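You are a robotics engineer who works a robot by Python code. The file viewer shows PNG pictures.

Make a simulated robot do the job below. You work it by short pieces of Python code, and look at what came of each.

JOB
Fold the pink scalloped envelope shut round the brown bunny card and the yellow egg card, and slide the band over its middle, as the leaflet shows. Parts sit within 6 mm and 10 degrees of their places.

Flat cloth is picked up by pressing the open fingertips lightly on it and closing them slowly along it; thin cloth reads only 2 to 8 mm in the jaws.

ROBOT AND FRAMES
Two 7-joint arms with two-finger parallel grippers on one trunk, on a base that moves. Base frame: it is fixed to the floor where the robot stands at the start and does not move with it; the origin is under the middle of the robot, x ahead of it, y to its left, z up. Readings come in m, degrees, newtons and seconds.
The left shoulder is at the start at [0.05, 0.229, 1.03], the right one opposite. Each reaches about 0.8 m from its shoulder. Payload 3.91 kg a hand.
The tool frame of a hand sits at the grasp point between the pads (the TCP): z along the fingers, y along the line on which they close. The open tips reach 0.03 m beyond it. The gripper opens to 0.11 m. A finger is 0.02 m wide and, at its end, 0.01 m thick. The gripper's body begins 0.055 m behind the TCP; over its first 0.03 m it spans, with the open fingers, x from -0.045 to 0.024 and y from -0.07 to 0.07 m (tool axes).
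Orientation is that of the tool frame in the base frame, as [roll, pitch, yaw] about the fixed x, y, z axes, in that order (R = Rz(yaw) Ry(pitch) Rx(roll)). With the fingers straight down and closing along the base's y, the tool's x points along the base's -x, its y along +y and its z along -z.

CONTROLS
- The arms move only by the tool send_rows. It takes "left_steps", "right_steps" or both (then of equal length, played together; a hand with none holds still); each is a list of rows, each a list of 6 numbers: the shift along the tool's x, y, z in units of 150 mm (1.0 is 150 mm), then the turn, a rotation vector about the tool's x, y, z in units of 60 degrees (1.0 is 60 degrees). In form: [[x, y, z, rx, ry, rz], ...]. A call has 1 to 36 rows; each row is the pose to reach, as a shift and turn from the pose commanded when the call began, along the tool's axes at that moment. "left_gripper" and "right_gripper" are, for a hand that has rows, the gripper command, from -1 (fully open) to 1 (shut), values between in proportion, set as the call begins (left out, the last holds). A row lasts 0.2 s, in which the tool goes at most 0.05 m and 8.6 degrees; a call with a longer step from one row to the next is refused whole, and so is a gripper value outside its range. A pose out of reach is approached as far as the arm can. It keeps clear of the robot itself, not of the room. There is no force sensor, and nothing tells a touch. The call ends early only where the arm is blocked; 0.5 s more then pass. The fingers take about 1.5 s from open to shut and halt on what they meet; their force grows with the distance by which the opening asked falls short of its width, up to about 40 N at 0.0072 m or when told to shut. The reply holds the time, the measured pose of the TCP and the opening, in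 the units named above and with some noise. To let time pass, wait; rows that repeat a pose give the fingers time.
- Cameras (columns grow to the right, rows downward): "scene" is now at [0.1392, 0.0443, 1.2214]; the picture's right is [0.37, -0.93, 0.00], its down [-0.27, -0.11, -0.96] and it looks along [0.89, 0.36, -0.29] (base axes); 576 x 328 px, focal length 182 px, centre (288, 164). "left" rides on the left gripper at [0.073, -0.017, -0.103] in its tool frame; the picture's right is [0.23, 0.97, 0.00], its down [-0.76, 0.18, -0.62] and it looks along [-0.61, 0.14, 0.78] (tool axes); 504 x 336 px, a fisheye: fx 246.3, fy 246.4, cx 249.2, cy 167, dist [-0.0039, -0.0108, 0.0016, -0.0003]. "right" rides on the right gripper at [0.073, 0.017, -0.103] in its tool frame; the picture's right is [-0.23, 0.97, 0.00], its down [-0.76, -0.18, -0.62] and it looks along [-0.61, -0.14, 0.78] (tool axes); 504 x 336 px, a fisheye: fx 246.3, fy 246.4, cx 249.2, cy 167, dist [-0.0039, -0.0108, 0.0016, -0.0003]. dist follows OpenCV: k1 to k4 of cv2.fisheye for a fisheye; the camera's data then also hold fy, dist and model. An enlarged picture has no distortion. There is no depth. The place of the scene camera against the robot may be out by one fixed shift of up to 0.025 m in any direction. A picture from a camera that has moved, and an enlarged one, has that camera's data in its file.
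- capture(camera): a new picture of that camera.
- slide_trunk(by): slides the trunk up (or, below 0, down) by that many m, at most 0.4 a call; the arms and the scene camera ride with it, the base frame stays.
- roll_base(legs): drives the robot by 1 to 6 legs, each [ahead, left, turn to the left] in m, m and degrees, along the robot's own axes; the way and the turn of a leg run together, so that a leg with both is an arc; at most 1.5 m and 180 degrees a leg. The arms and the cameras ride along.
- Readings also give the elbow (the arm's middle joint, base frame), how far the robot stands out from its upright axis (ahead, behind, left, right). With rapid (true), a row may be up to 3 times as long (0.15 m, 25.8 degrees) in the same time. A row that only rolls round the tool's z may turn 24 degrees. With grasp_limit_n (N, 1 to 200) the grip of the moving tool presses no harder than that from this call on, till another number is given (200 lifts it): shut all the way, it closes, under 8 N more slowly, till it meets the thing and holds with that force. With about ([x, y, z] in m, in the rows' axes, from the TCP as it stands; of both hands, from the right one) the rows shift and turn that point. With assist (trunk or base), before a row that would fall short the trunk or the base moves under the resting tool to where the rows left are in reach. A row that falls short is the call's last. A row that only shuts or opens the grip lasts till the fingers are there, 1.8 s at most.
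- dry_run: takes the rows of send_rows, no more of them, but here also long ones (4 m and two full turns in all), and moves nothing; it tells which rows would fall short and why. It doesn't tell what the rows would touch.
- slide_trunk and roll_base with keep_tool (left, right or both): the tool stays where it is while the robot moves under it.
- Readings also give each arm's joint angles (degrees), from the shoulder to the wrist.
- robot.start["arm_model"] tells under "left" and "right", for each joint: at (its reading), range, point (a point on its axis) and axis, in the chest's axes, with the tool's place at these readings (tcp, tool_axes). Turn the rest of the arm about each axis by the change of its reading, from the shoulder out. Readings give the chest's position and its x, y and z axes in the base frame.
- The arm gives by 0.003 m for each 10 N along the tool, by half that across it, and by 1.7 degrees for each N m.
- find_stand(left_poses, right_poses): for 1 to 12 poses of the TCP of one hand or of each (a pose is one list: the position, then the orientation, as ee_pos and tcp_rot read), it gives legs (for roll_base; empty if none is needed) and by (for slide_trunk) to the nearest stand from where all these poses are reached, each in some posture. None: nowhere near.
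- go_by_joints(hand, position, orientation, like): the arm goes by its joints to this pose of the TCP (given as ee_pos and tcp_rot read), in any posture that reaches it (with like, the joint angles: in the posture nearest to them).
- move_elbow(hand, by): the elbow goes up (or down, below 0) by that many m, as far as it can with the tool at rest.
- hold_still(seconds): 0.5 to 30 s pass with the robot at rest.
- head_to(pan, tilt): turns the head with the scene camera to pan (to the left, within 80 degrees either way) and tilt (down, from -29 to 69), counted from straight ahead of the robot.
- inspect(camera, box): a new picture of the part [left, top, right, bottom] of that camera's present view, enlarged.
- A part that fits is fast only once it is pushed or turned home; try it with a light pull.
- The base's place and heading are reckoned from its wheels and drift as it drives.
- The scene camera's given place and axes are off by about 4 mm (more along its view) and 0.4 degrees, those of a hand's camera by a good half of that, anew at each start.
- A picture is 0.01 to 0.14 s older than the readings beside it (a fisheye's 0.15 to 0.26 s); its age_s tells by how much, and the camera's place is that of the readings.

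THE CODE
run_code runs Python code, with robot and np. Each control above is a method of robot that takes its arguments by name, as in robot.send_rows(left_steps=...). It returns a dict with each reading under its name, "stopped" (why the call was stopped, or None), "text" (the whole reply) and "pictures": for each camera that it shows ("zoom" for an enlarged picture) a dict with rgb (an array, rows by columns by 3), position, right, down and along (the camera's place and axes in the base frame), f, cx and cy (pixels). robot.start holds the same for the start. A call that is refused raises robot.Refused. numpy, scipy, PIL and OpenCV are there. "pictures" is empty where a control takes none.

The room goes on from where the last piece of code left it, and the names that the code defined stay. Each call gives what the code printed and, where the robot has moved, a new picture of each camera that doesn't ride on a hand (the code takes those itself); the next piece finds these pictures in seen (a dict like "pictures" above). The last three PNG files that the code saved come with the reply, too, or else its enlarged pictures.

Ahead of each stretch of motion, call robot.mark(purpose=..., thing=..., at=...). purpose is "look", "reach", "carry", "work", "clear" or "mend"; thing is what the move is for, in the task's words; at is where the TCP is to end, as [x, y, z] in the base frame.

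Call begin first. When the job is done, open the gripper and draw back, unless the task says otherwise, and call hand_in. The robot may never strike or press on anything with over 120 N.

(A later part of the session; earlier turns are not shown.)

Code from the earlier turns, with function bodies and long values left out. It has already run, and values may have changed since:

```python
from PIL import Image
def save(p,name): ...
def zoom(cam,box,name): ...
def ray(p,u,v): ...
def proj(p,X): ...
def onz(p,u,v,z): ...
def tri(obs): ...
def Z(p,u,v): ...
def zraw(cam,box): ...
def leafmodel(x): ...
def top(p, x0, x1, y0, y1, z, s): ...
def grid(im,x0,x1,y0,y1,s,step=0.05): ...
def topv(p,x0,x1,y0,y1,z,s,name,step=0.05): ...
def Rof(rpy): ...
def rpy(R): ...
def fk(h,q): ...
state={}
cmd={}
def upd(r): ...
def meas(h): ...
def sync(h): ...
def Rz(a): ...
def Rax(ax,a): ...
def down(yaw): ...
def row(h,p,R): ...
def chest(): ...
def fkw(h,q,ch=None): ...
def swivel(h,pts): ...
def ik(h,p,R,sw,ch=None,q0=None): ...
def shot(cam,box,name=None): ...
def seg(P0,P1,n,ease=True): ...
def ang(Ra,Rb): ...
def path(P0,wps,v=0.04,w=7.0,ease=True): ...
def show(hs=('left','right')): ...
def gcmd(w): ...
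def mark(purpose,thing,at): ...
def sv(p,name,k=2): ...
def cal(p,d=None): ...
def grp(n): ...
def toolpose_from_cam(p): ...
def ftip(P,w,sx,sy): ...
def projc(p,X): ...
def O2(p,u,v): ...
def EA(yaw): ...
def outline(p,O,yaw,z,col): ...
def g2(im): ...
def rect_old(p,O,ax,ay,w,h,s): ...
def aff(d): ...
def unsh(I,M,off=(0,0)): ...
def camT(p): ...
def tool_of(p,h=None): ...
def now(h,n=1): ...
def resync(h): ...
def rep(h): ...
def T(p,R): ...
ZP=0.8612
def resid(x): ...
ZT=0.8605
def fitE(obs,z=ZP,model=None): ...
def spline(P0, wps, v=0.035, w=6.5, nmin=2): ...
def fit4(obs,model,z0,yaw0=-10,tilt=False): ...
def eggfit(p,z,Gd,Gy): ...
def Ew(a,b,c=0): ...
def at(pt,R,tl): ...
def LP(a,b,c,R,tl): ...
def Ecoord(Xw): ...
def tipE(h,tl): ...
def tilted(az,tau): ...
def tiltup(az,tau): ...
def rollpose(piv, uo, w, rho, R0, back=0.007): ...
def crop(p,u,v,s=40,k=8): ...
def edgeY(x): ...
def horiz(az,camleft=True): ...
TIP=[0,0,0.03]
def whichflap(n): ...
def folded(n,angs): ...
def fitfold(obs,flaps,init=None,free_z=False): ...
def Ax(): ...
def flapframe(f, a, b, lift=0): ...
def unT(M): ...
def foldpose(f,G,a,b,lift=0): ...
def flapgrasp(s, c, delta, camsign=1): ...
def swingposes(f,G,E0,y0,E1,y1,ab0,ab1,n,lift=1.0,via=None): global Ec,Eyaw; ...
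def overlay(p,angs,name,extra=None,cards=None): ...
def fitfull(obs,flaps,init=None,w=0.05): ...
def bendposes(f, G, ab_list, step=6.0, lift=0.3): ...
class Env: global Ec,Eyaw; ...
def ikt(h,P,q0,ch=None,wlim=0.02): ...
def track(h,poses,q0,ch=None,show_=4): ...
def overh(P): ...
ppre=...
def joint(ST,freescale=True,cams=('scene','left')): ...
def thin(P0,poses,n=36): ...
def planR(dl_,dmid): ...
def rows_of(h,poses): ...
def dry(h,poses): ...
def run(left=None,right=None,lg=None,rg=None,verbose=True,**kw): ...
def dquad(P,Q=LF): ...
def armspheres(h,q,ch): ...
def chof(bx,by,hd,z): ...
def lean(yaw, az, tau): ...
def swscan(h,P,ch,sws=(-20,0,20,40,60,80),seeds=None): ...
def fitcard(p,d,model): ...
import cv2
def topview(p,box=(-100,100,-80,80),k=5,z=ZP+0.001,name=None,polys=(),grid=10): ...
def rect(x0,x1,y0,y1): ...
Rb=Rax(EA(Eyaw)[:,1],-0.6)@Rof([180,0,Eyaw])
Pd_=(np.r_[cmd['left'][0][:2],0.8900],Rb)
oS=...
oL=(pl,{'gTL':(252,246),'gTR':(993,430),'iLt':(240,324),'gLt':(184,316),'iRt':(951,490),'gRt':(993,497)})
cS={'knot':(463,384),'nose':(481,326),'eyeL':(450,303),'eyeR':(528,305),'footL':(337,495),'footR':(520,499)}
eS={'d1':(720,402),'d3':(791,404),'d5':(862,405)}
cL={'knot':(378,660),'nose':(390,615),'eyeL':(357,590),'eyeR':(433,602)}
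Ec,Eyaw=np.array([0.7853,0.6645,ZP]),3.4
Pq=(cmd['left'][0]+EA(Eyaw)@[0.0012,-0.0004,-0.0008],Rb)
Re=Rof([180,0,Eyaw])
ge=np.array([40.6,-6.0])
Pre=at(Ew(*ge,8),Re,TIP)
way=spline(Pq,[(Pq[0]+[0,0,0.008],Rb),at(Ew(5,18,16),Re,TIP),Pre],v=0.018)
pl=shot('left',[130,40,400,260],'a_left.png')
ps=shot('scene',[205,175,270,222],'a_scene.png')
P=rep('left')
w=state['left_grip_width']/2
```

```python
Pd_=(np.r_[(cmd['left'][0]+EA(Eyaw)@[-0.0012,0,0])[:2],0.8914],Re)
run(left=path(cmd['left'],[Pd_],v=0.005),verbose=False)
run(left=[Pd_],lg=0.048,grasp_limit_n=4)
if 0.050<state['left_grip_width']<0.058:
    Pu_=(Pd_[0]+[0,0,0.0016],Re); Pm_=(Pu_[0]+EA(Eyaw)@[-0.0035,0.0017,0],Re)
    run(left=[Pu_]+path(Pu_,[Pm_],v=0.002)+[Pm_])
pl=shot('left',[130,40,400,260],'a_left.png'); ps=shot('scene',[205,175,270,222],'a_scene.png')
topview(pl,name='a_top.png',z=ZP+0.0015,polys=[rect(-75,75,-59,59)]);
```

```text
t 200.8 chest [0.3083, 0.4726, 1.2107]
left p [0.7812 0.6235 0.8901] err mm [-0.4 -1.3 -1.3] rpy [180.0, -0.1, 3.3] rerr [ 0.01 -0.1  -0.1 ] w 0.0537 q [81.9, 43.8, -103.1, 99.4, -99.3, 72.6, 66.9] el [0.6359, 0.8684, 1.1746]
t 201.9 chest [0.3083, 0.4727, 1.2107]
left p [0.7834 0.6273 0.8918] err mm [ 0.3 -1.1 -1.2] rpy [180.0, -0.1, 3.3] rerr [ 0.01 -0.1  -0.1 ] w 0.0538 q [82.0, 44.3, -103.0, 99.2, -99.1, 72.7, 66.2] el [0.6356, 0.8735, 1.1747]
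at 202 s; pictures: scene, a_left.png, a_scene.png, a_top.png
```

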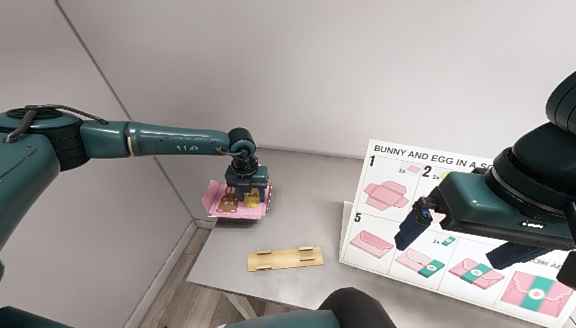

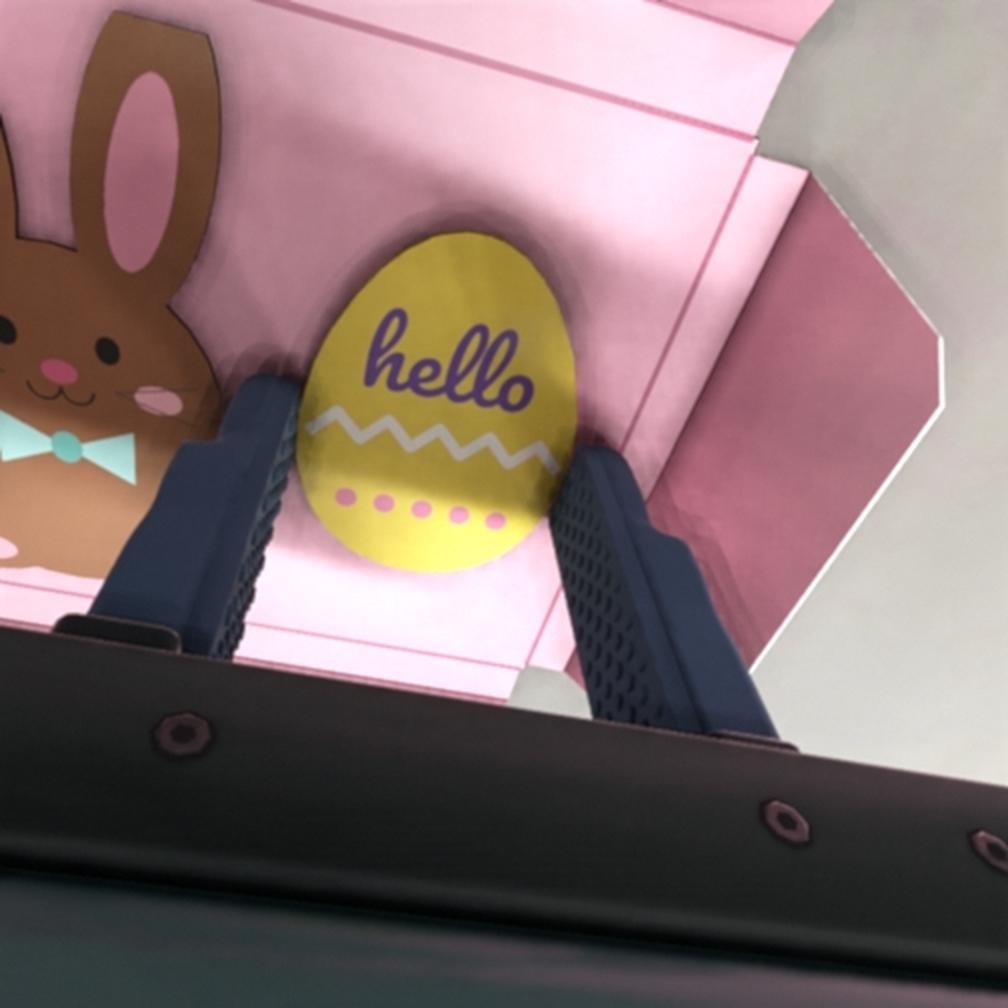

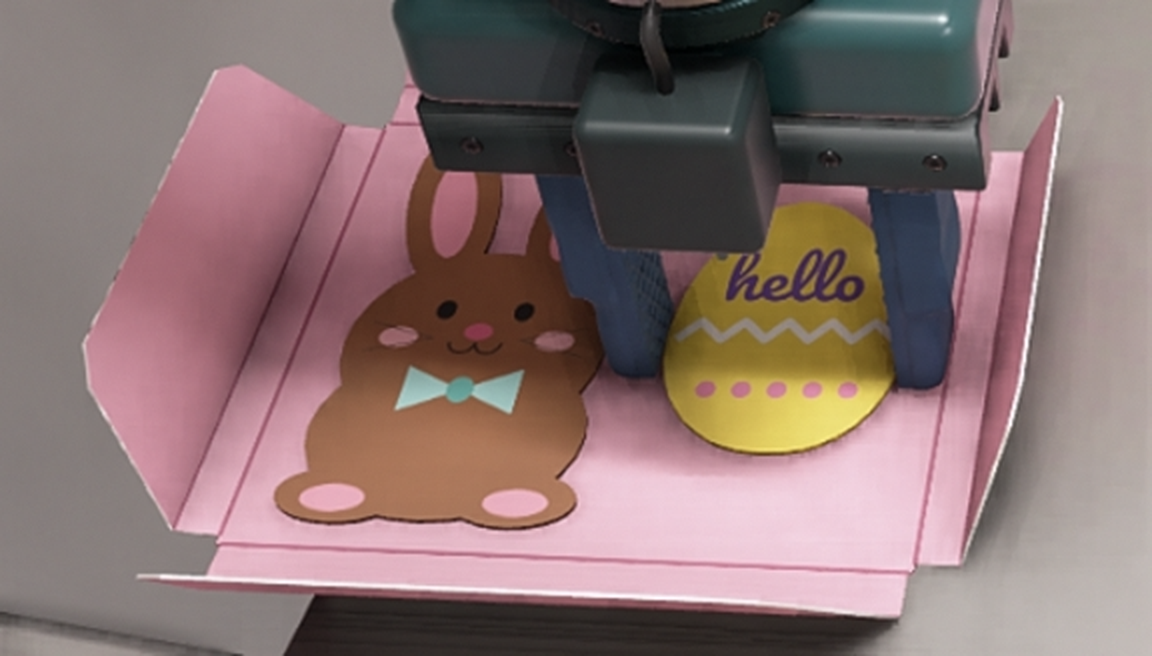

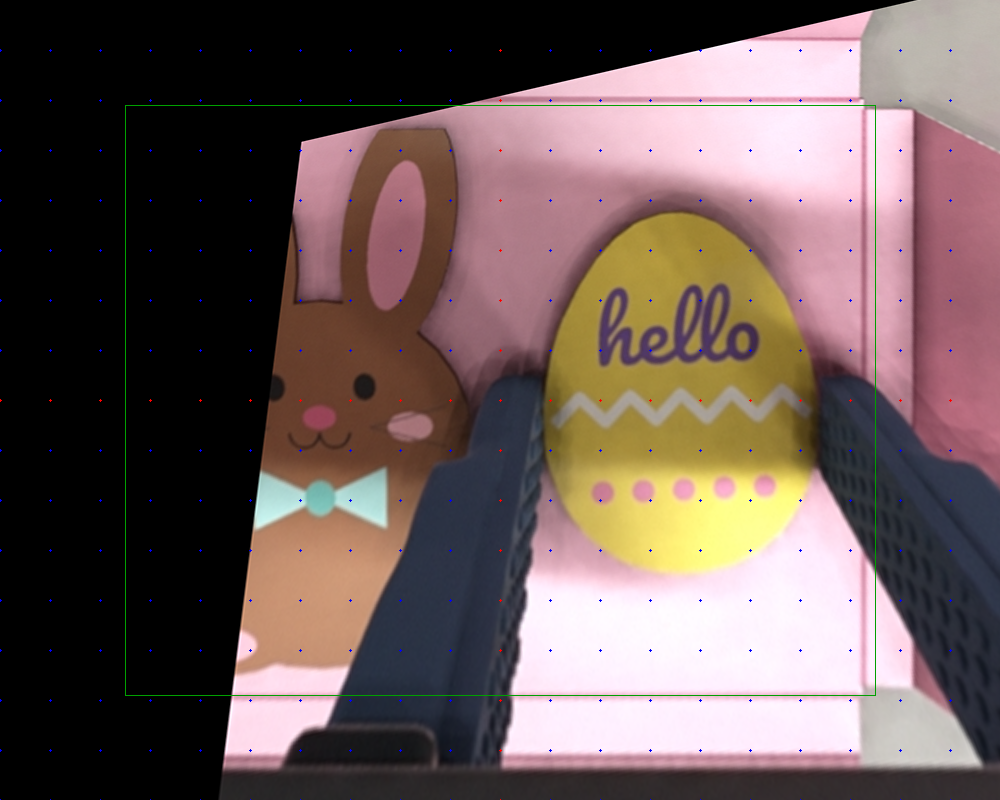

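```python
Pq=(cmd['left'][0]+EA(Eyaw)@[-0.001,0,-0.0004],Rof([180,0,Eyaw-2]))
run(left=[Pq],verbose=False)
run(left=[Pq],lg=0.060,verbose=False)
Lpark=at(Ew(-95,5,125),lean(4,90,18),TIP)
mark('clear','yellow egg card',Lpark[0])
way=spline(Pq,[(Pq[0]+[0,0,0.02],Pq[1]),at(Ew(10,0,85),lean(4,90,5),TIP),Lpark],v=0.035)
run(left=way)
ps=shot('scene',[205,175,270,222],'a_scene.png'); pf=shot('scene',[440,230,576,328],'a_leaf.png')
topview(ps,name='a_top.png',z=ZP+0.0015,polys=[rect(-75,75,-59,59)]);
```

```text
t 205.0 chest [0.3084, 0.4725, 1.2108]
left p [0.7851 0.7692 1.0129] err mm [ 0.4  0.3 -1.1] rpy [162.1, 1.1, 3.6] rerr [ 0.07 -0.13 -0.21] w 0.0598 q [87.5, 73.2, -90.1, 100.0, -75.8, 78.1, 34.7] el [0.5217, 0.975, 1.2067]
at 205 s; pictures: scene, a_scene.png, a_leaf.png, a_top.png
```

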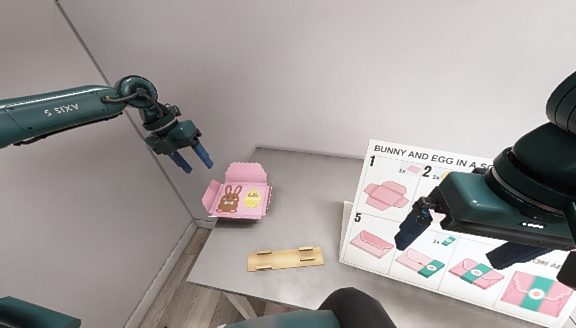

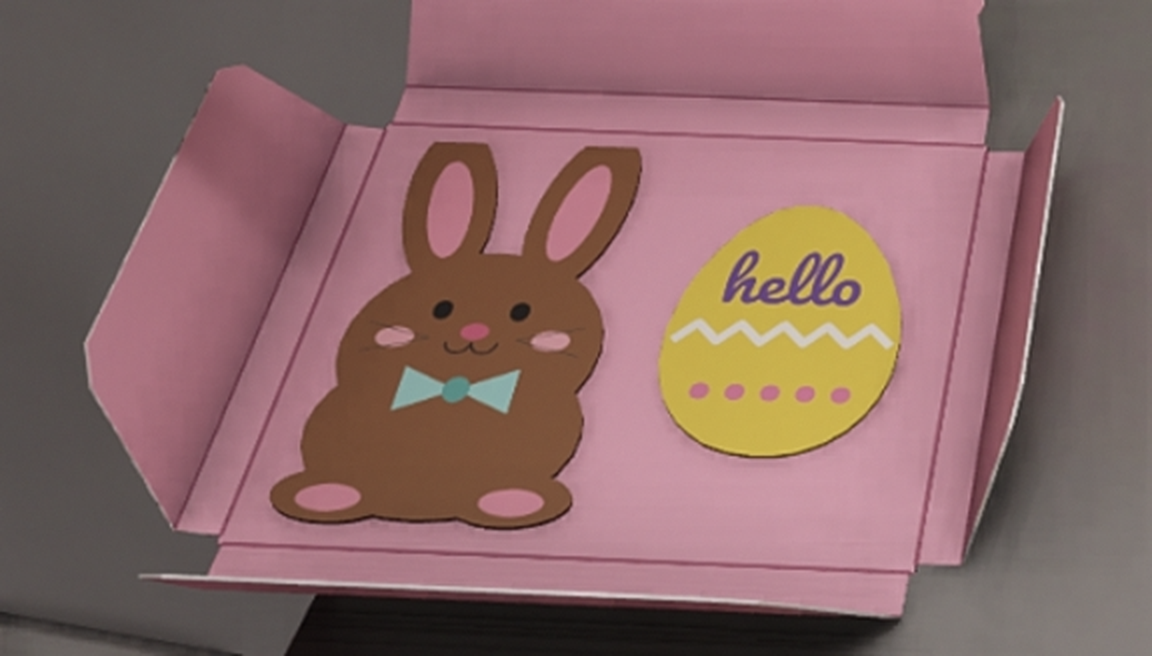

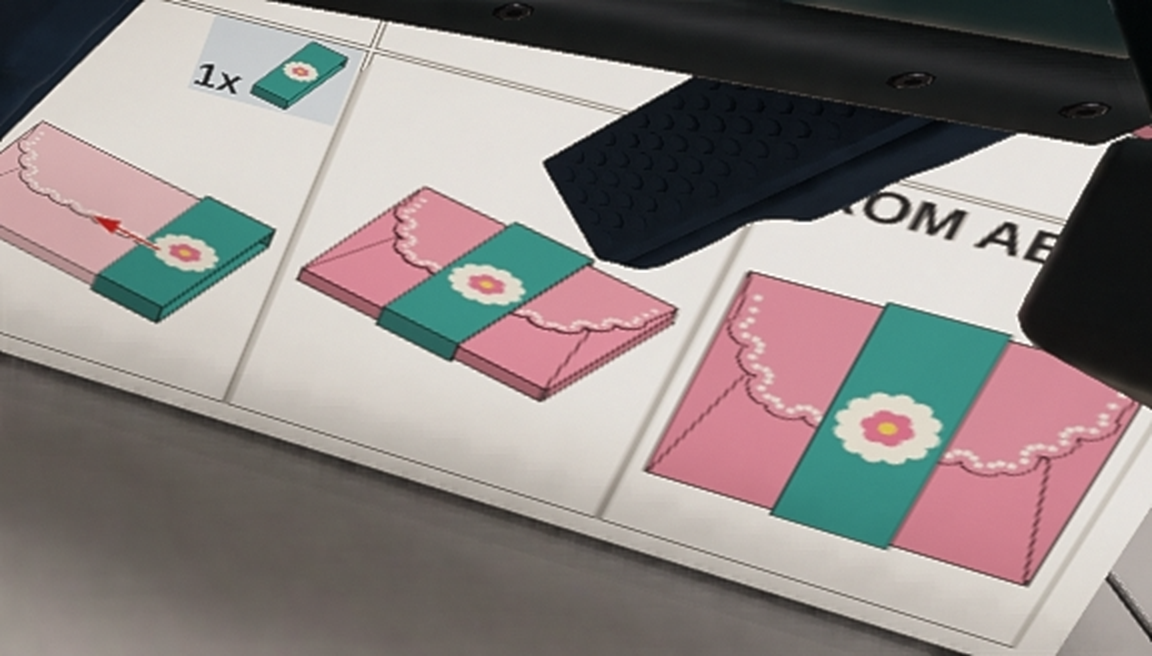

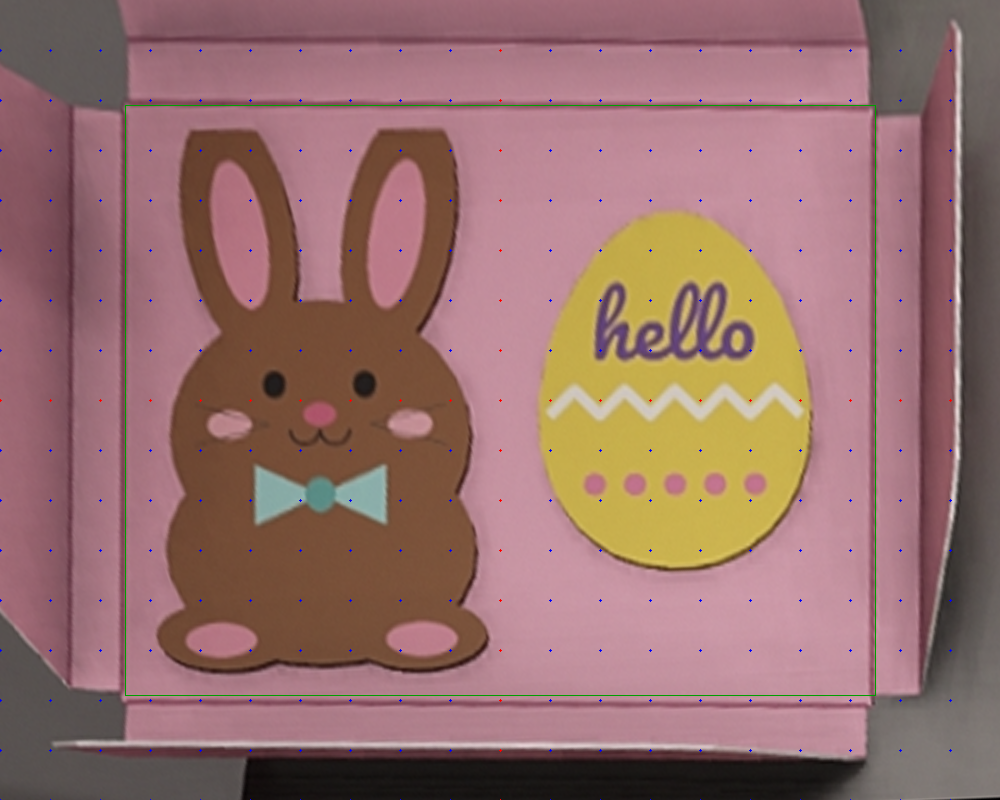

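```python
pf=shot('scene',[505,262,576,322],'a_leaf.png')
E_,y_=fitE([(ps,{'iLb':(219,536),'iRb':(916,565),'iRt':(987,151),'gTR':(989,106),'gTL':(407,85),'gRb':(963,564),'iLt':(384,127),'gLt':(345,125)})],z=ZP)
Ec,Eyaw=E_,y_
for k,uv in {'knot':(455,389),'dot':(769,393)}.items(): print(k,np.round(Ecoord(onz(*O2(ps,*uv),ZP+0.0015)),1))
```

```text
centre [0.786  0.6657] yaw 3.09 max res mm 1.17
knot [-34.8 -19.7   2.2]
dot [ 36.1 -17.4   2.2]
at 205 s; pictures: a_leaf.png
```

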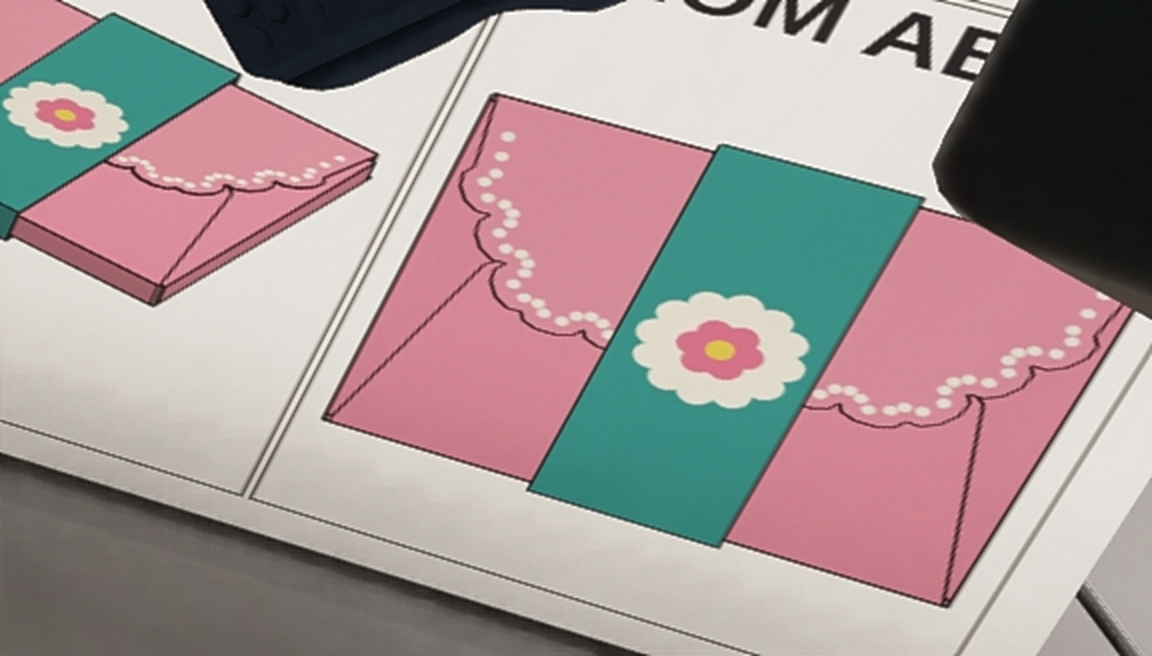

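```python
src=np.float32([(720,145),(924,199),(720,547),(528,489)]); dst=np.float32([(-23,61.5),(23,61.5),(23,-61.5),(-23,-61.5)])
H=cv2.getPerspectiveTransform(src,dst)
print(cv2.perspectiveTransform(np.float32([[(496,95),(325,418),(947,605),(720,350)]]),H))
S_=np.array([[6,0,500],[0,-6,420],[0,0,1.]])
im=np.array(Image.open('a_leaf.png')); Image.fromarray(cv2.warpPerspective(im,S_@H,(1000,840),flags=cv2.INTER_CUBIC)).save('a_leaf2.png')
```

```text
[[[-74.5307  58.6626]
  [-74.6082 -58.354 ]
  [ 74.0654 -58.2575]
  [  0.1838  -0.4915]]]
at 205 s; pictures: a_leaf2.png
```

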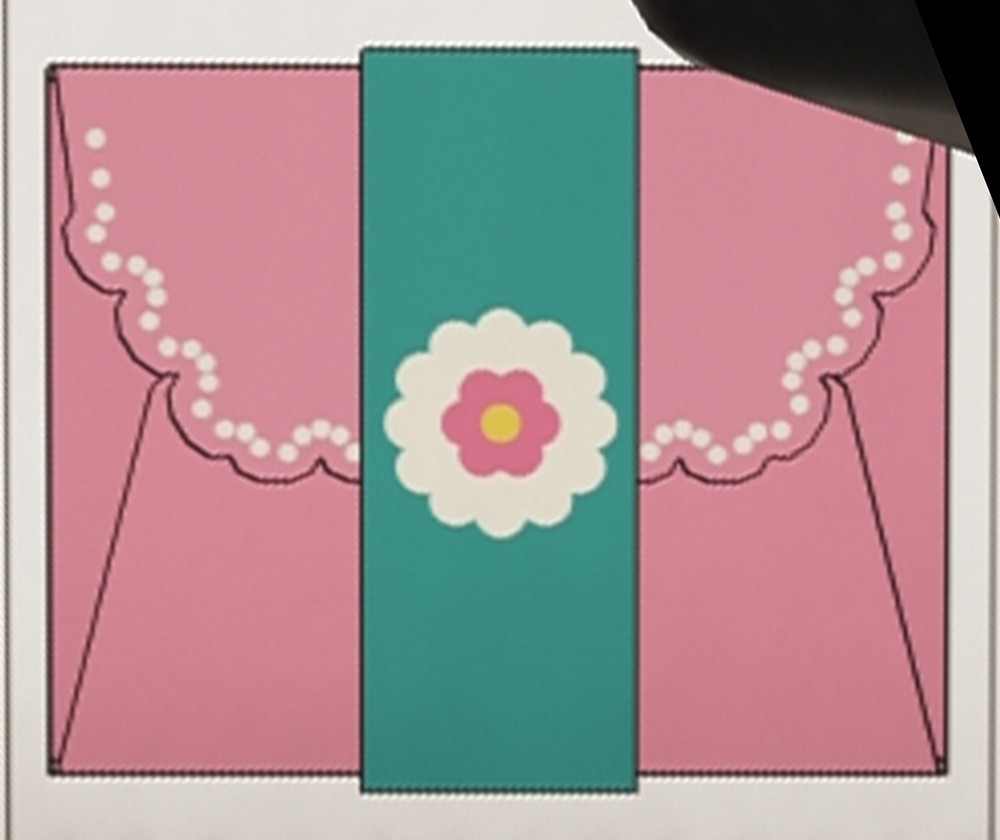

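```python
pl=robot.capture(camera='left')['pictures']['left']; pl['cam']='left'; Image.fromarray(pl['rgb']).resize((1008,672),Image.LANCZOS).save('a_left.png')
pr=robot.capture(camera='right')['pictures']['right']; pr['cam']='right'; Image.fromarray(pr['rgb']).resize((1008,672),Image.LANCZOS).save('a_right.png')
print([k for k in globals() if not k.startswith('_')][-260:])
```

```text
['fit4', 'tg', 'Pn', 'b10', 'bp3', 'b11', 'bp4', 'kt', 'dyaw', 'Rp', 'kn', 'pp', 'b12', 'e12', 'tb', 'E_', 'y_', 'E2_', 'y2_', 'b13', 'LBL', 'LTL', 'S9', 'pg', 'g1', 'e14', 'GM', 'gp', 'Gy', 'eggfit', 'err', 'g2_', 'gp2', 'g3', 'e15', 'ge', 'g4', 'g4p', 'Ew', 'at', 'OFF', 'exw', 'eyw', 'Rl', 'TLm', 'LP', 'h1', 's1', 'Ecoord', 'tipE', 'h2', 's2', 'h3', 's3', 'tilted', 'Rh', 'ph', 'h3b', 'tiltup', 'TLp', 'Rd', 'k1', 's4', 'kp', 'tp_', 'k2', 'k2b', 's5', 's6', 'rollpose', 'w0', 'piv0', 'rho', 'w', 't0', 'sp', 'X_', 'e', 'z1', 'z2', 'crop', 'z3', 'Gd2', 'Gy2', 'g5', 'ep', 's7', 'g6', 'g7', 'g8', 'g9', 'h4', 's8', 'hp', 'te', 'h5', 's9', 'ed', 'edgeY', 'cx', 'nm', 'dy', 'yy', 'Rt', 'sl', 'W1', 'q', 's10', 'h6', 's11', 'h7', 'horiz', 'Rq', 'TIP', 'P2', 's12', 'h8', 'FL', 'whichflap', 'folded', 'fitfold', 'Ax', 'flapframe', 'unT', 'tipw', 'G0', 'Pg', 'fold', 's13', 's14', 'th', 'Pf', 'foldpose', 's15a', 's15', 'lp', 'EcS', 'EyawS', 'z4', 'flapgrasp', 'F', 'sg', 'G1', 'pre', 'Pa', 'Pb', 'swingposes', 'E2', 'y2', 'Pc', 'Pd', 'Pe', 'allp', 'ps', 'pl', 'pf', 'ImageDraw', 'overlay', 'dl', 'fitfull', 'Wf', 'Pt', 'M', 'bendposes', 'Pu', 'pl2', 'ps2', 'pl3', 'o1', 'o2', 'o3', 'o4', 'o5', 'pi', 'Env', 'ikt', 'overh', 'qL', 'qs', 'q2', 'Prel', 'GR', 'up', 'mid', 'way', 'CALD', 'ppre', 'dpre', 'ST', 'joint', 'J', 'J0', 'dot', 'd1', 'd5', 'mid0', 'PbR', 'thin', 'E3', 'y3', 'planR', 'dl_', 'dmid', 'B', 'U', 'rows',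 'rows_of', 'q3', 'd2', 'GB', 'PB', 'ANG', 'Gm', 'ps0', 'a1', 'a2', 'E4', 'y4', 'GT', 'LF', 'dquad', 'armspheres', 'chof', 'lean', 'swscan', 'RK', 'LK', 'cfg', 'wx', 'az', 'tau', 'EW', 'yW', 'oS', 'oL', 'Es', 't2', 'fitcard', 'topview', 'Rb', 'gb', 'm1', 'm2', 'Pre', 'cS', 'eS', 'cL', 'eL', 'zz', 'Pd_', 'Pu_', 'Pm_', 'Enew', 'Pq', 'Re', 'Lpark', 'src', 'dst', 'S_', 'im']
at 205 s; pictures: a_left.png, a_right.png
```

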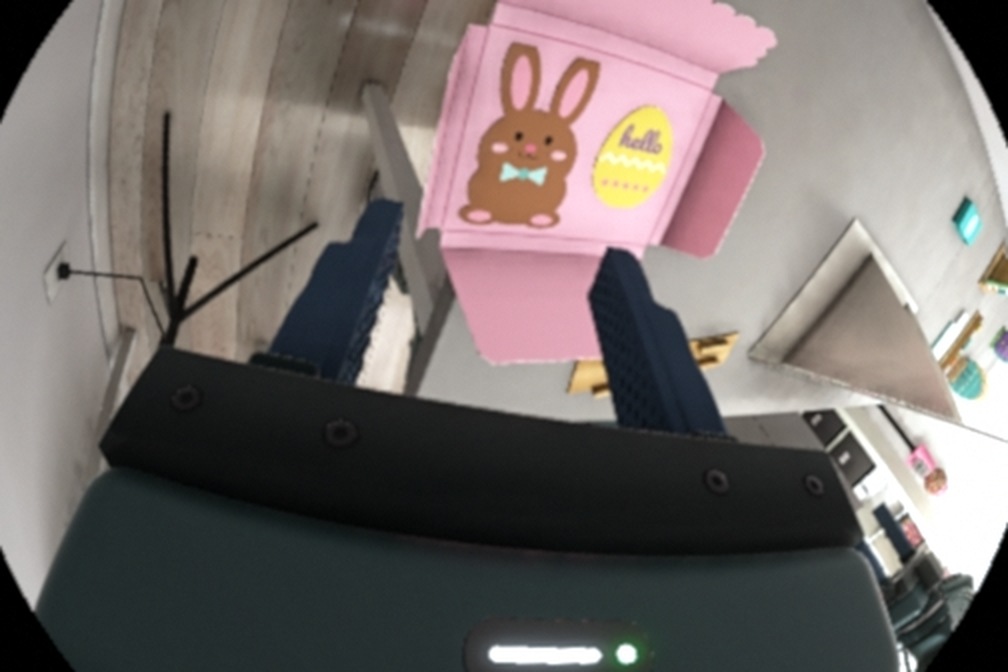

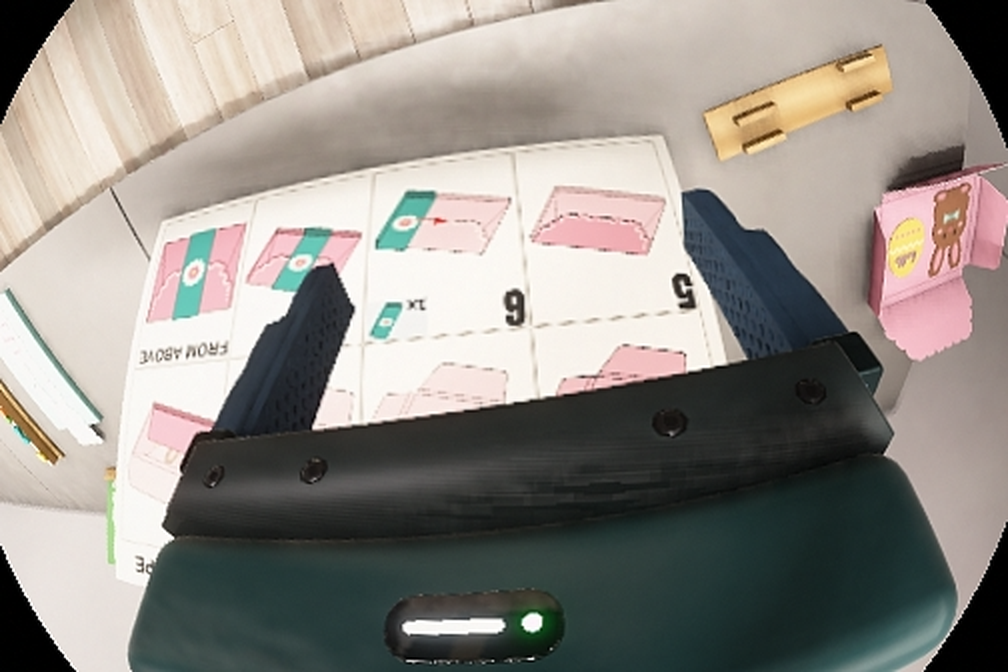

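```python
print('leg foot',onz(*O2(pl,373,88),0),'tripod',onz(*O2(pl,315,225),0.01),onz(*O2(pl,167,113),0.01))
for uv in [(140,650),(165,628),(150,735),(205,745),(175,690)]:
    w=onz(*O2(ppre,*uv),0.10); print('wheel',uv,np.round(w,3),np.round(Rz(5.7)@(w-np.array([0.3097,0.4729,0])),3))
pb=shot('left',[462,90,504,132],'a_band.png'); pb2=shot('left',[140,30,240,130],'a_base.png')
```

```text
leg foot [0.6022 0.692  0.    ] tripod [0.2447 0.7739 0.01  ] [0.5132 1.1563 0.01  ]
wheel (140, 650) [0.428 0.413 0.1  ] [ 0.123 -0.048  0.1  ]
wheel (165, 628) [0.445 0.368 0.1  ] [ 0.145 -0.091  0.1  ]
wheel (150, 735) [0.284 0.435 0.1  ] [-0.022 -0.04   0.1  ]
wheel (205, 745) [0.213 0.351 0.1  ] [-0.084 -0.131  0.1  ]
wheel (175, 690) [0.339 0.377 0.1  ] [ 0.039 -0.092  0.1  ]
at 205 s; pictures: a_band.png, a_base.png
```

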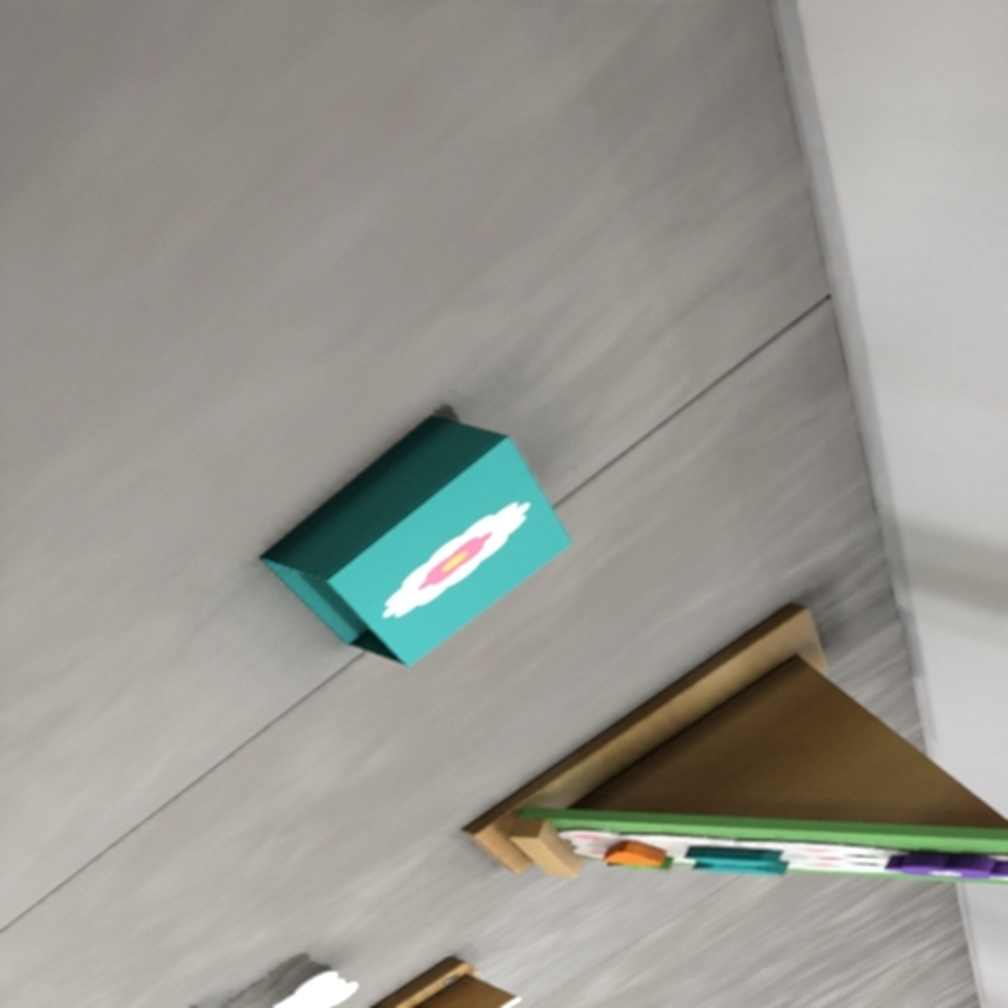

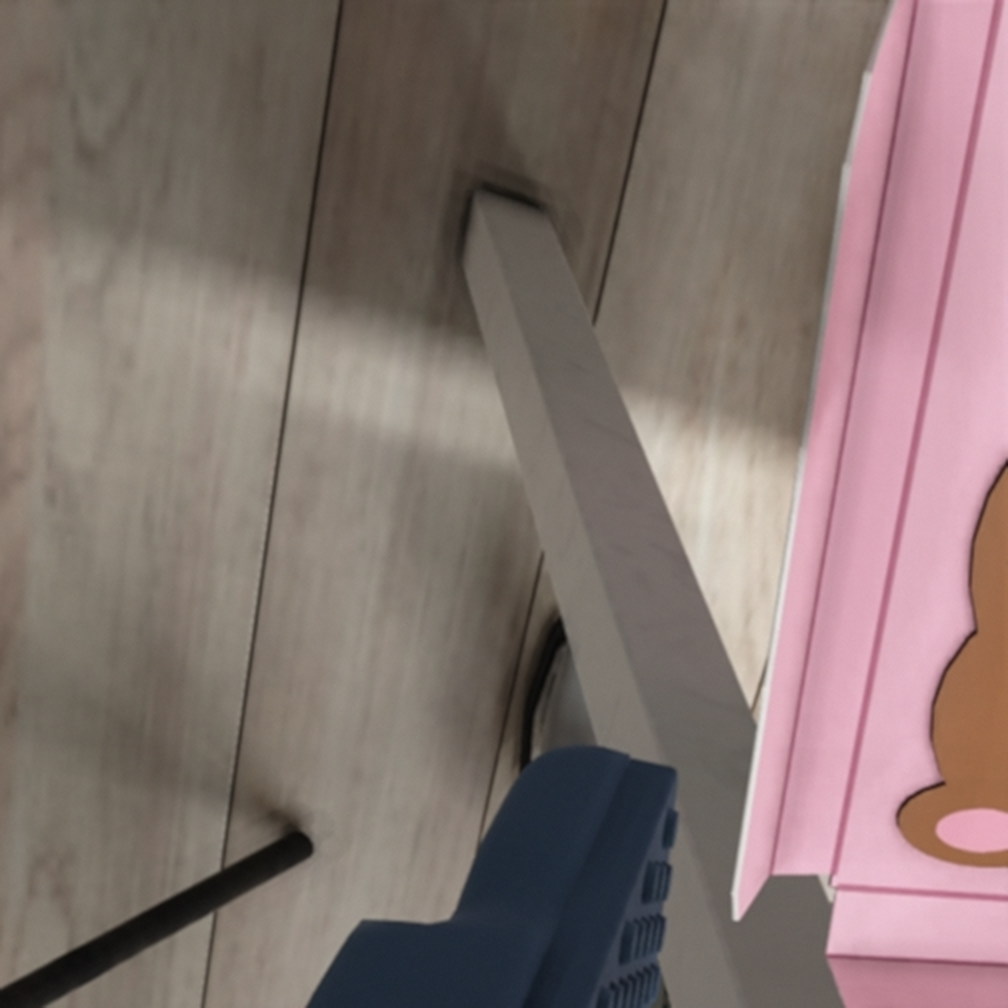

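```python
for uv in [(525,730),(560,625)]:
    w=onz(*O2(pb2,*uv),0.02); print('foot',np.round(w,3),np.round(Rz(5.7)@(w-np.array([0.3097,0.4729,0])),3))
print('tripod',onz(*O2(pb2,308,845),0.01),'leg',onz(*O2(pb2,463,262),0),onz(*O2(pb2,548,210),0))
for hz in (0.017,0.02):
    C=[onz(*O2(pb,*uv),ZT+hz) for uv in [(329,581),(508,436),(572,542),(408,666)]]; print(hz,np.round(C,3),np.round(np.mean(C,0),4))
print(onz(*O2(pb,261,558),ZT),onz(*O2(pb,433,417),ZT),onz(*O2(pb,350,647),ZT))
print('green stand',onz(*O2(pb,465,830),ZT),onz(*O2(pb,790,605),ZT))
RK={'r1':at(Ew(105,10,20),lean(3,-110,28),TIP),'r2a':at(Ew(22,-95,25),lean(3,-140,28),TIP),'r3':at(Ew(42,8,8),lean(3,-120,28),TIP),'band':at(np.array([0.62,0.712,0.865]),Rof([180,0,0]),TIP)}
LK={'ins':at(Ew(-75-46-15+20,0,8),Rof([90,0,3]),TIP),'Tp':at(Ew(-10,100,30),lean(0,90,22),TIP),'hold':at(Ew(-5,45,0),lean(0,90,20),TIP),'pick':at(np.array([0.62,0.75,0.869]),Rof([90,0,0]),TIP)}
for cfg in [(0.33,0.56,0,1.2),(0.33,0.58,-5,1.2),(0.33,0.58,5,1.2)]:
    ch=chof(*cfg); print(cfg)
    for k,P in RK.items(): print('  ',k,[(s,int(m),round(float(c),2)) for s,m,c,q in swscan('right',P,ch,sws=(0,20,40),seeds=[[100,0,-80,70,-60,70,60]])])
    for k,P in LK.items(): print('  ',k,[(s,int(m),np.round(fkw('left',q,ch)[2][3][:2],2).tolist()) for s,m,c,q in swscan('left',P,ch,sws=(0,20,40),seeds=[[45,60,-95,65,19,74,-53],[90,40,-110,80,-90,80,60]])])
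```

```text
foot [0.344 0.655 0.02 ] [0.016 0.185 0.02 ]
foot [0.41  0.644 0.02 ] [0.083 0.18  0.02 ]
tripod [0.2465 0.768  0.01  ] leg [0.5807 0.7134 0.    ] [0.6141 0.6757 0.    ]
0.017 [[ 0.884  0.051  0.878]
 [ 0.929  0.049  0.878]
 [ 0.919 -0.071  0.878]
 [ 0.874 -0.068  0.878]] [ 0.9016 -0.0095  0.8775]
0.02 [[ 0.884  0.061  0.881]
 [ 0.928  0.059  0.881]
 [ 0.918 -0.059  0.881]
 [ 0.874 -0.056  0.881]] [0.901  0.0015 0.8805]
[0.8842 0.0505 0.8605] [0.929  0.0463 0.8605] [ 0.8738 -0.0746  0.8605]
green stand [ 0.8328 -0.386   0.8605] [ 0.9439 -0.3927  0.8605]
(0.33, 0.56, 0, 1.2)
   r1 [(0, 45, -0.02), (20, 29, -0.01), (40, 11, 0.01)]
   r2a [(0, 27, 0.01), (20, 27, 0.05), (40, 17, 0.12)]
   r3 [(0, 41, 0.0), (20, 29, 0.02), (40, 14, 0.05)]
   band [(0, 9, 0.05), (20, 5, 0.1), (40, 0, 0.15)]
   ins [(0, 33, [0.52, 1.01]), (20, 34, [0.54, 1.02]), (40, 25, [0.57, 1.01])]
   Tp [(0, 47, [0.65, 0.94]), (20, 33, [0.66, 0.93]), (40, 11, [0.67, 0.9])]
   hold [(0, 51, [0.63, 0.96]), (20, 30, [0.65, 0.95]), (40, 9, [0.66, 0.91])]
   pick [(0, 43, [0.38, 1.05]), (20, 48, [0.43, 1.07]), (40, 29, [0.49, 1.07])]
(0.33, 0.58, -5, 1.2)
   r1 [(0, 48, -0.01), (20, 30, -0.0), (40, 12, 0.02)]
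   r2a [(0, 28, 0.03), (20, 28, 0.07), (40, 17, 0.13)]
   r3 [(0, 38, 0.02), (20, 30, 0.03), (40, 14, 0.06)]
   band [(0, 8, 0.06), (20, 4, 0.1)]
   ins [(0, 37, [0.52, 1.04]), (20, 39, [0.55, 1.04]), (40, 27, [0.59, 1.03])]
   Tp [(0, 49, [0.66, 0.96]), (20, 32, [0.67, 0.95]), (40, 9, [0.68, 0.92])]
   hold [(0, 52, [0.65, 0.98]), (20, 29, [0.67, 0.96]), (40, 7, [0.68, 0.93])]
   pick [(0, 46, [0.38, 1.06]), (20, 46, [0.44, 1.09]), (40, 40, [0.5, 1.09])]
(0.33, 0.58, 5, 1.2)
   r1 [(0, 38, -0.02), (20, 27, -0.01), (40, 8, 0.01)]
   r2a [(0, 21, -0.01), (20, 21, 0.05), (40, 14, 0.12)]
   r3 [(0, 41, -0.0), (20, 28, 0.01), (40, 11, 0.05)]
   band [(0, 18, 0.04), (20, 13, 0.09), (40, 6, 0.16)]
   ins [(0, 35, [0.52, 1.02]), (20, 35, [0.54, 1.03]), (40, 21, [0.57, 1.01])]
   Tp [(0, 44, [0.64, 0.93]), (20, 33, [0.65, 0.92]), (40, 14, [0.66, 0.9])]
   hold [(0, 49, [0.63, 0.96]), (20, 31, [0.64, 0.95]), (40, 12, [0.65, 0.91])]
   pick [(0, 48, [0.39, 1.07]), (20, 51, [0.44, 1.09]), (40, 18, [0.5, 1.08])]
at 205 s; pictures: none, as the robot has not moved
```

```python
BD=np.array([0.9016,-0.011,ZT]); bdy=-4.8
for cfg in [(0.315,0.225,6,1.21),(0.315,0.225,6,1.275),(0.32,0.27,6,1.275),(0.315,0.20,10,1.275)]:
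    ch=chof(*cfg); print(cfg)
    for yw in (-90,90):
        P=at(BD+[0,0,0.004],Rof([180,0,yw+bdy]),TIP)
        print('  ',yw,[(s,int(m),round(float(c),3),np.round(q).astype(int).tolist()) for s,m,c,q in swscan('right',P,ch,sws=(20,40,55),seeds=[[100,30,-100,70,-90,70,0 if yw<0 else -150]])])
p,R,pts=fkw('right',state['right_joint angles']); print('swivel now',swivel('right',pts),state['trunk travel left (down, up)'])
```

```text
(0.315, 0.225, 6, 1.21)
   -90 [(20, 33, 0.033, [89, 39, -113, 68, -81, 67, 129]), (40, 10, 0.047, [100, 32, -137, 68, -63, 57, 125])]
   90 [(20, 33, 0.033, [89, 39, -113, 68, -81, 67, -51]), (40, 10, 0.047, [100, 32, -137, 68, -63, 57, -55])]
(0.315, 0.225, 6, 1.275)
   -90 [(20, 35, 0.037, [80, 35, -111, 60, -84, 62, 126]), (40, 13, 0.056, [90, 30, -134, 60, -65, 53, 123]), (55, 0, 0.067, [94, 25, -147, 60, -51, 47, 118])]
   90 [(20, 35, 0.037, [80, 35, -111, 60, -84, 62, -54]), (40, 13, 0.056, [90, 30, -134, 60, -65, 53, -57]), (55, 0, 0.067, [94, 25, -147, 60, -51, 47, -62])]
(0.32, 0.27, 6, 1.275)
   -90 [(20, 36, 0.029, [79, 40, -110, 61, -84, 62, 121]), (40, 12, 0.052, [90, 35, -134, 61, -65, 52, 118]), (55, 0, 0.064, [94, 30, -147, 61, -52, 47, 114])]
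   90 [(20, 36, 0.029, [79, 40, -110, 61, -84, 62, -59]), (40, 12, 0.052, [90, 35, -134, 61, -65, 52, -62]), (55, 0, 0.064, [94, 30, -147, 61, -52, 47, -66])]
(0.315, 0.2, 10, 1.275)
   -90 [(20, 35, 0.053, [80, 40, -112, 66, -86, 62, 132]), (40, 11, 0.07, [91, 34, -135, 66, -67, 51, 129])]
   90 [(20, 35, 0.053, [80, 40, -112, 66, -86, 62, -48]), (40, 11, 0.07, [91, 34, -135, 66, -67, 51, -51])]
swivel now 8.197027275673399 [-0.431, 0.072]
at 205 s; pictures: none, as the robot has not moved
```

```python
sync('right'); print(cmd['right'][0],rpy(cmd['right'][1]))
b0=np.array(state['robot x, y, heading']); b1=np.array([0.32,0.205,8.0])
def carry(P,b0,b1):
    Rr=Rz(b1[2]-b0[2]); return (Rr@(P[0]-np.r_[b0[:2],0])+np.r_[b1[:2],0],Rr@P[1])
H1=at(np.array([0.665,0.03,1.165]),lean(85,180,22),TIP)      # wanted after the drive
H0=carry(H1,b1,b0); print(H0[0],rpy(H0[1]))
way=spline(cmd['right'],[H0],v=0.035,w=7.5); print(len(way),dry('right',way))
qs=track('right',way,state['right_joint angles']); print('swivel',swivel('right',fkw('right',qs[-1])[2]))
ch=chof(*b1,1.21)
Pg=at(BD+[0,0,0.004],Rof([180,0,90+bdy]),TIP)
w2=spline(H1,[at(np.array([0.78,0.0,1.15]),lean(85,180,22),TIP),at(np.array([0.875,-0.01,1.04]),lean(85,180,10),TIP),(Pg[0]+[0,0,0.06],Pg[1]),Pg])
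q2=track('right',w2,qs[-1],ch)
for q in q2[::2]:
    S=armspheres('right',q,ch); print(np.round(q),round(float((dquad(S[:,:3])-S[:,3]).min()),3),round(swivel('right',fkw('right',q,ch)[2])))
PL=carry(cmd['left'],b0,b1); print('left after',PL[0])
```

```text
[0.571  0.2694 1.1003] [180.    0.  174.1]
[0.5925 0.2238 1.1928] [158.0758  -1.871   71.6624]
17 every row is in reach
max err 0.0 at 9/17 margins [33. 78. 50.  3. 92. 21. 78.] end [137.  63. -97. 140. -72.  94.  -1.]
swivel 7.3770136157022
max err 0.0 at 10/15 margins [ 34.  64.  34.   7.  78.  21. 125.] end [  89.   41. -113.   72.  -83.   67.  -47.]
[136.  64. -99. 137. -74.  94.  -5.] 0.116 5
[ 132.   65. -102.  130.  -81.   92.  -14.] 0.1 4
[ 127.   63. -105.  119.  -85.   88.  -22.] 0.097 5
[ 119.   58. -108.  107.  -86.   83.  -30.] 0.1 8
[ 110.   52. -111.   94.  -85.   78.  -36.] 0.109 12
[ 101.   46. -112.   83.  -83.   75.  -43.] 0.085 15
[  94.   43. -112.   75.  -82.   72.  -46.] 0.061 18
[  89.   41. -113.   72.  -83.   67.  -47.] 0.046 19
left after [0.7113 0.6051 1.014 ]
at 205 s; pictures: scene
```

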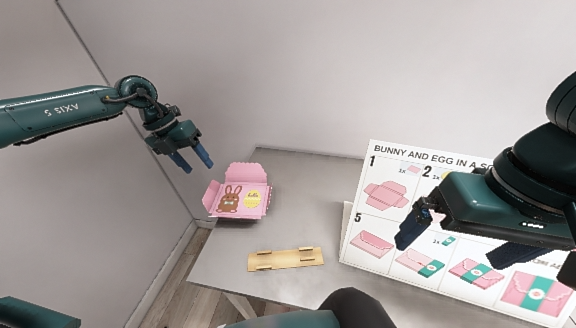

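```python
def leg(b0,b1):
    th=np.radians(b1[2]-b0[2]); d=(Rz(-b0[2])@np.r_[b1[:2]-b0[:2],0])[:2]
    V=np.eye(2) if abs(th)<1e-6 else np.array([[np.sin(th),-(1-np.cos(th))],[1-np.cos(th),np.sin(th)]])/th
    return [float(x) for x in np.r_[np.linalg.solve(V,d),b1[2]-b0[2]]]
def drive(b1):
    b0=np.array(state['robot x, y, heading']); r=robot.roll_base(legs=[leg(b0,b1)]); upd(r); print('stopped',r['stopped'],state['robot x, y, heading'],state['t'])
    sync('left'); sync('right'); show()
mark('reach','band',Pg[0])
run(right=way,rg=0.075,grasp_limit_n=6)
drive(b1)
pr=robot.capture(camera='right')['pictures']['right']; pr['cam']='right'; Image.fromarray(pr['rgb']).resize((1008,672),Image.LANCZOS).save('a_right.png')
```

```text
t 208.9 chest [0.3087, 0.4738, 1.2138]
right p [0.5915 0.2261 1.1922] err mm [-1.   2.3 -0.6] rpy [158.2, -1.6, 71.2] rerr [-0.22  0.2  -0.46] w 0.0744 q [135.1, 62.2, -95.6, 140.4, -72.2, 94.5, 0.3] el [0.4235, -0.0366, 1.323]
stopped None [0.3154, 0.2127, 6.9] 211.9
left p [0.7148 0.6063 1.012 ] err mm [0. 0. 0.] rpy [162.3, 1.1, 16.6] rerr [0. 0. 0.] w 0.0598 q [91.1, 73.1, -94.7, 100.0, -75.1, 76.8, 34.5] el [0.4135, 0.7435, 1.2144]
right p [0.6471 0.0334 1.1929] err mm [0. 0. 0.] rpy [158.0, -1.7, 84.1] rerr [0. 0. 0.] w 0.0744 q [135.0, 62.2, -95.6, 140.4, -72.2, 94.5, 0.2] el [0.54, -0.2628, 1.3262]
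at 212 s; pictures: scene, a_right.png
```

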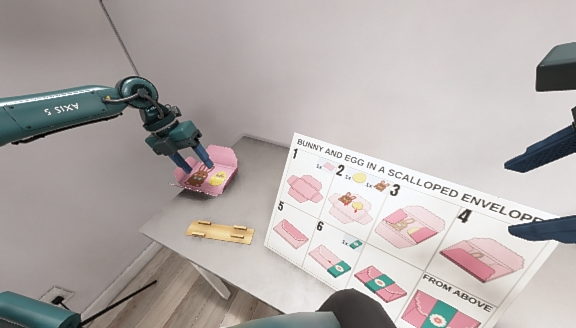

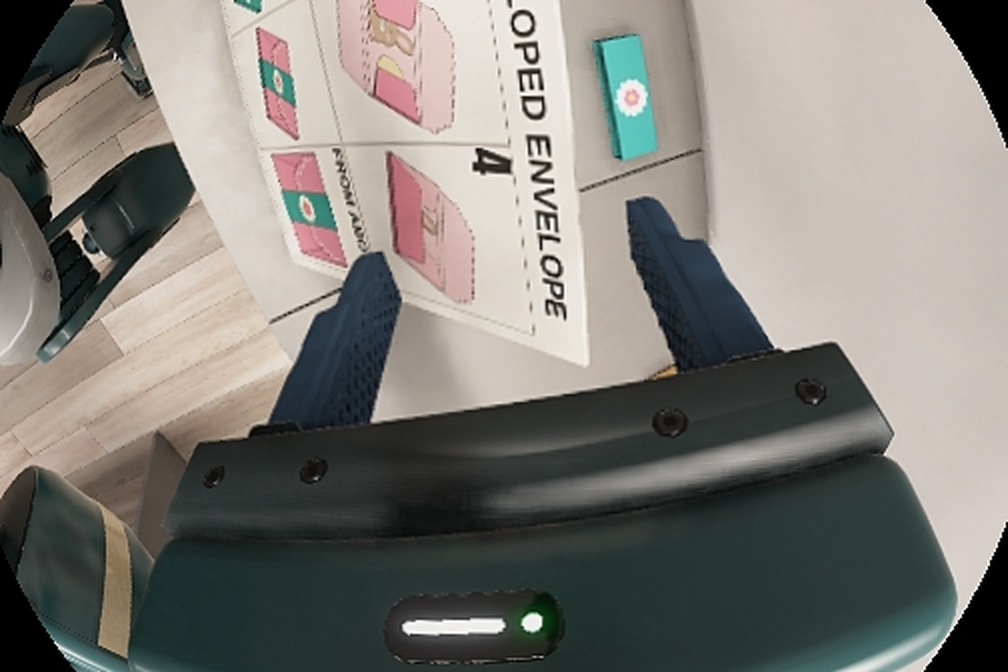

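```python
pb3=shot('right',[275,8,350,88],'a_band.png')
pf=robot.capture(camera='scene')['pictures']['scene']; pf['cam']='scene'; Image.fromarray(pf['rgb']).resize((1152,656),Image.LANCZOS).save('a_full.png')
print('leaflet top right',onz(*O2(pr,588,365),1.126),onz(*O2(pr,557,0),1.126),'top left',onz(*O2(pf,589,266),1.126))
```

```text
leaflet top right [ 0.6873 -0.0661  1.126 ] [0.7213 0.0986 1.126 ] top left [0.7669 0.3404 1.126 ]
at 212 s; pictures: a_band.png, a_full.png
```

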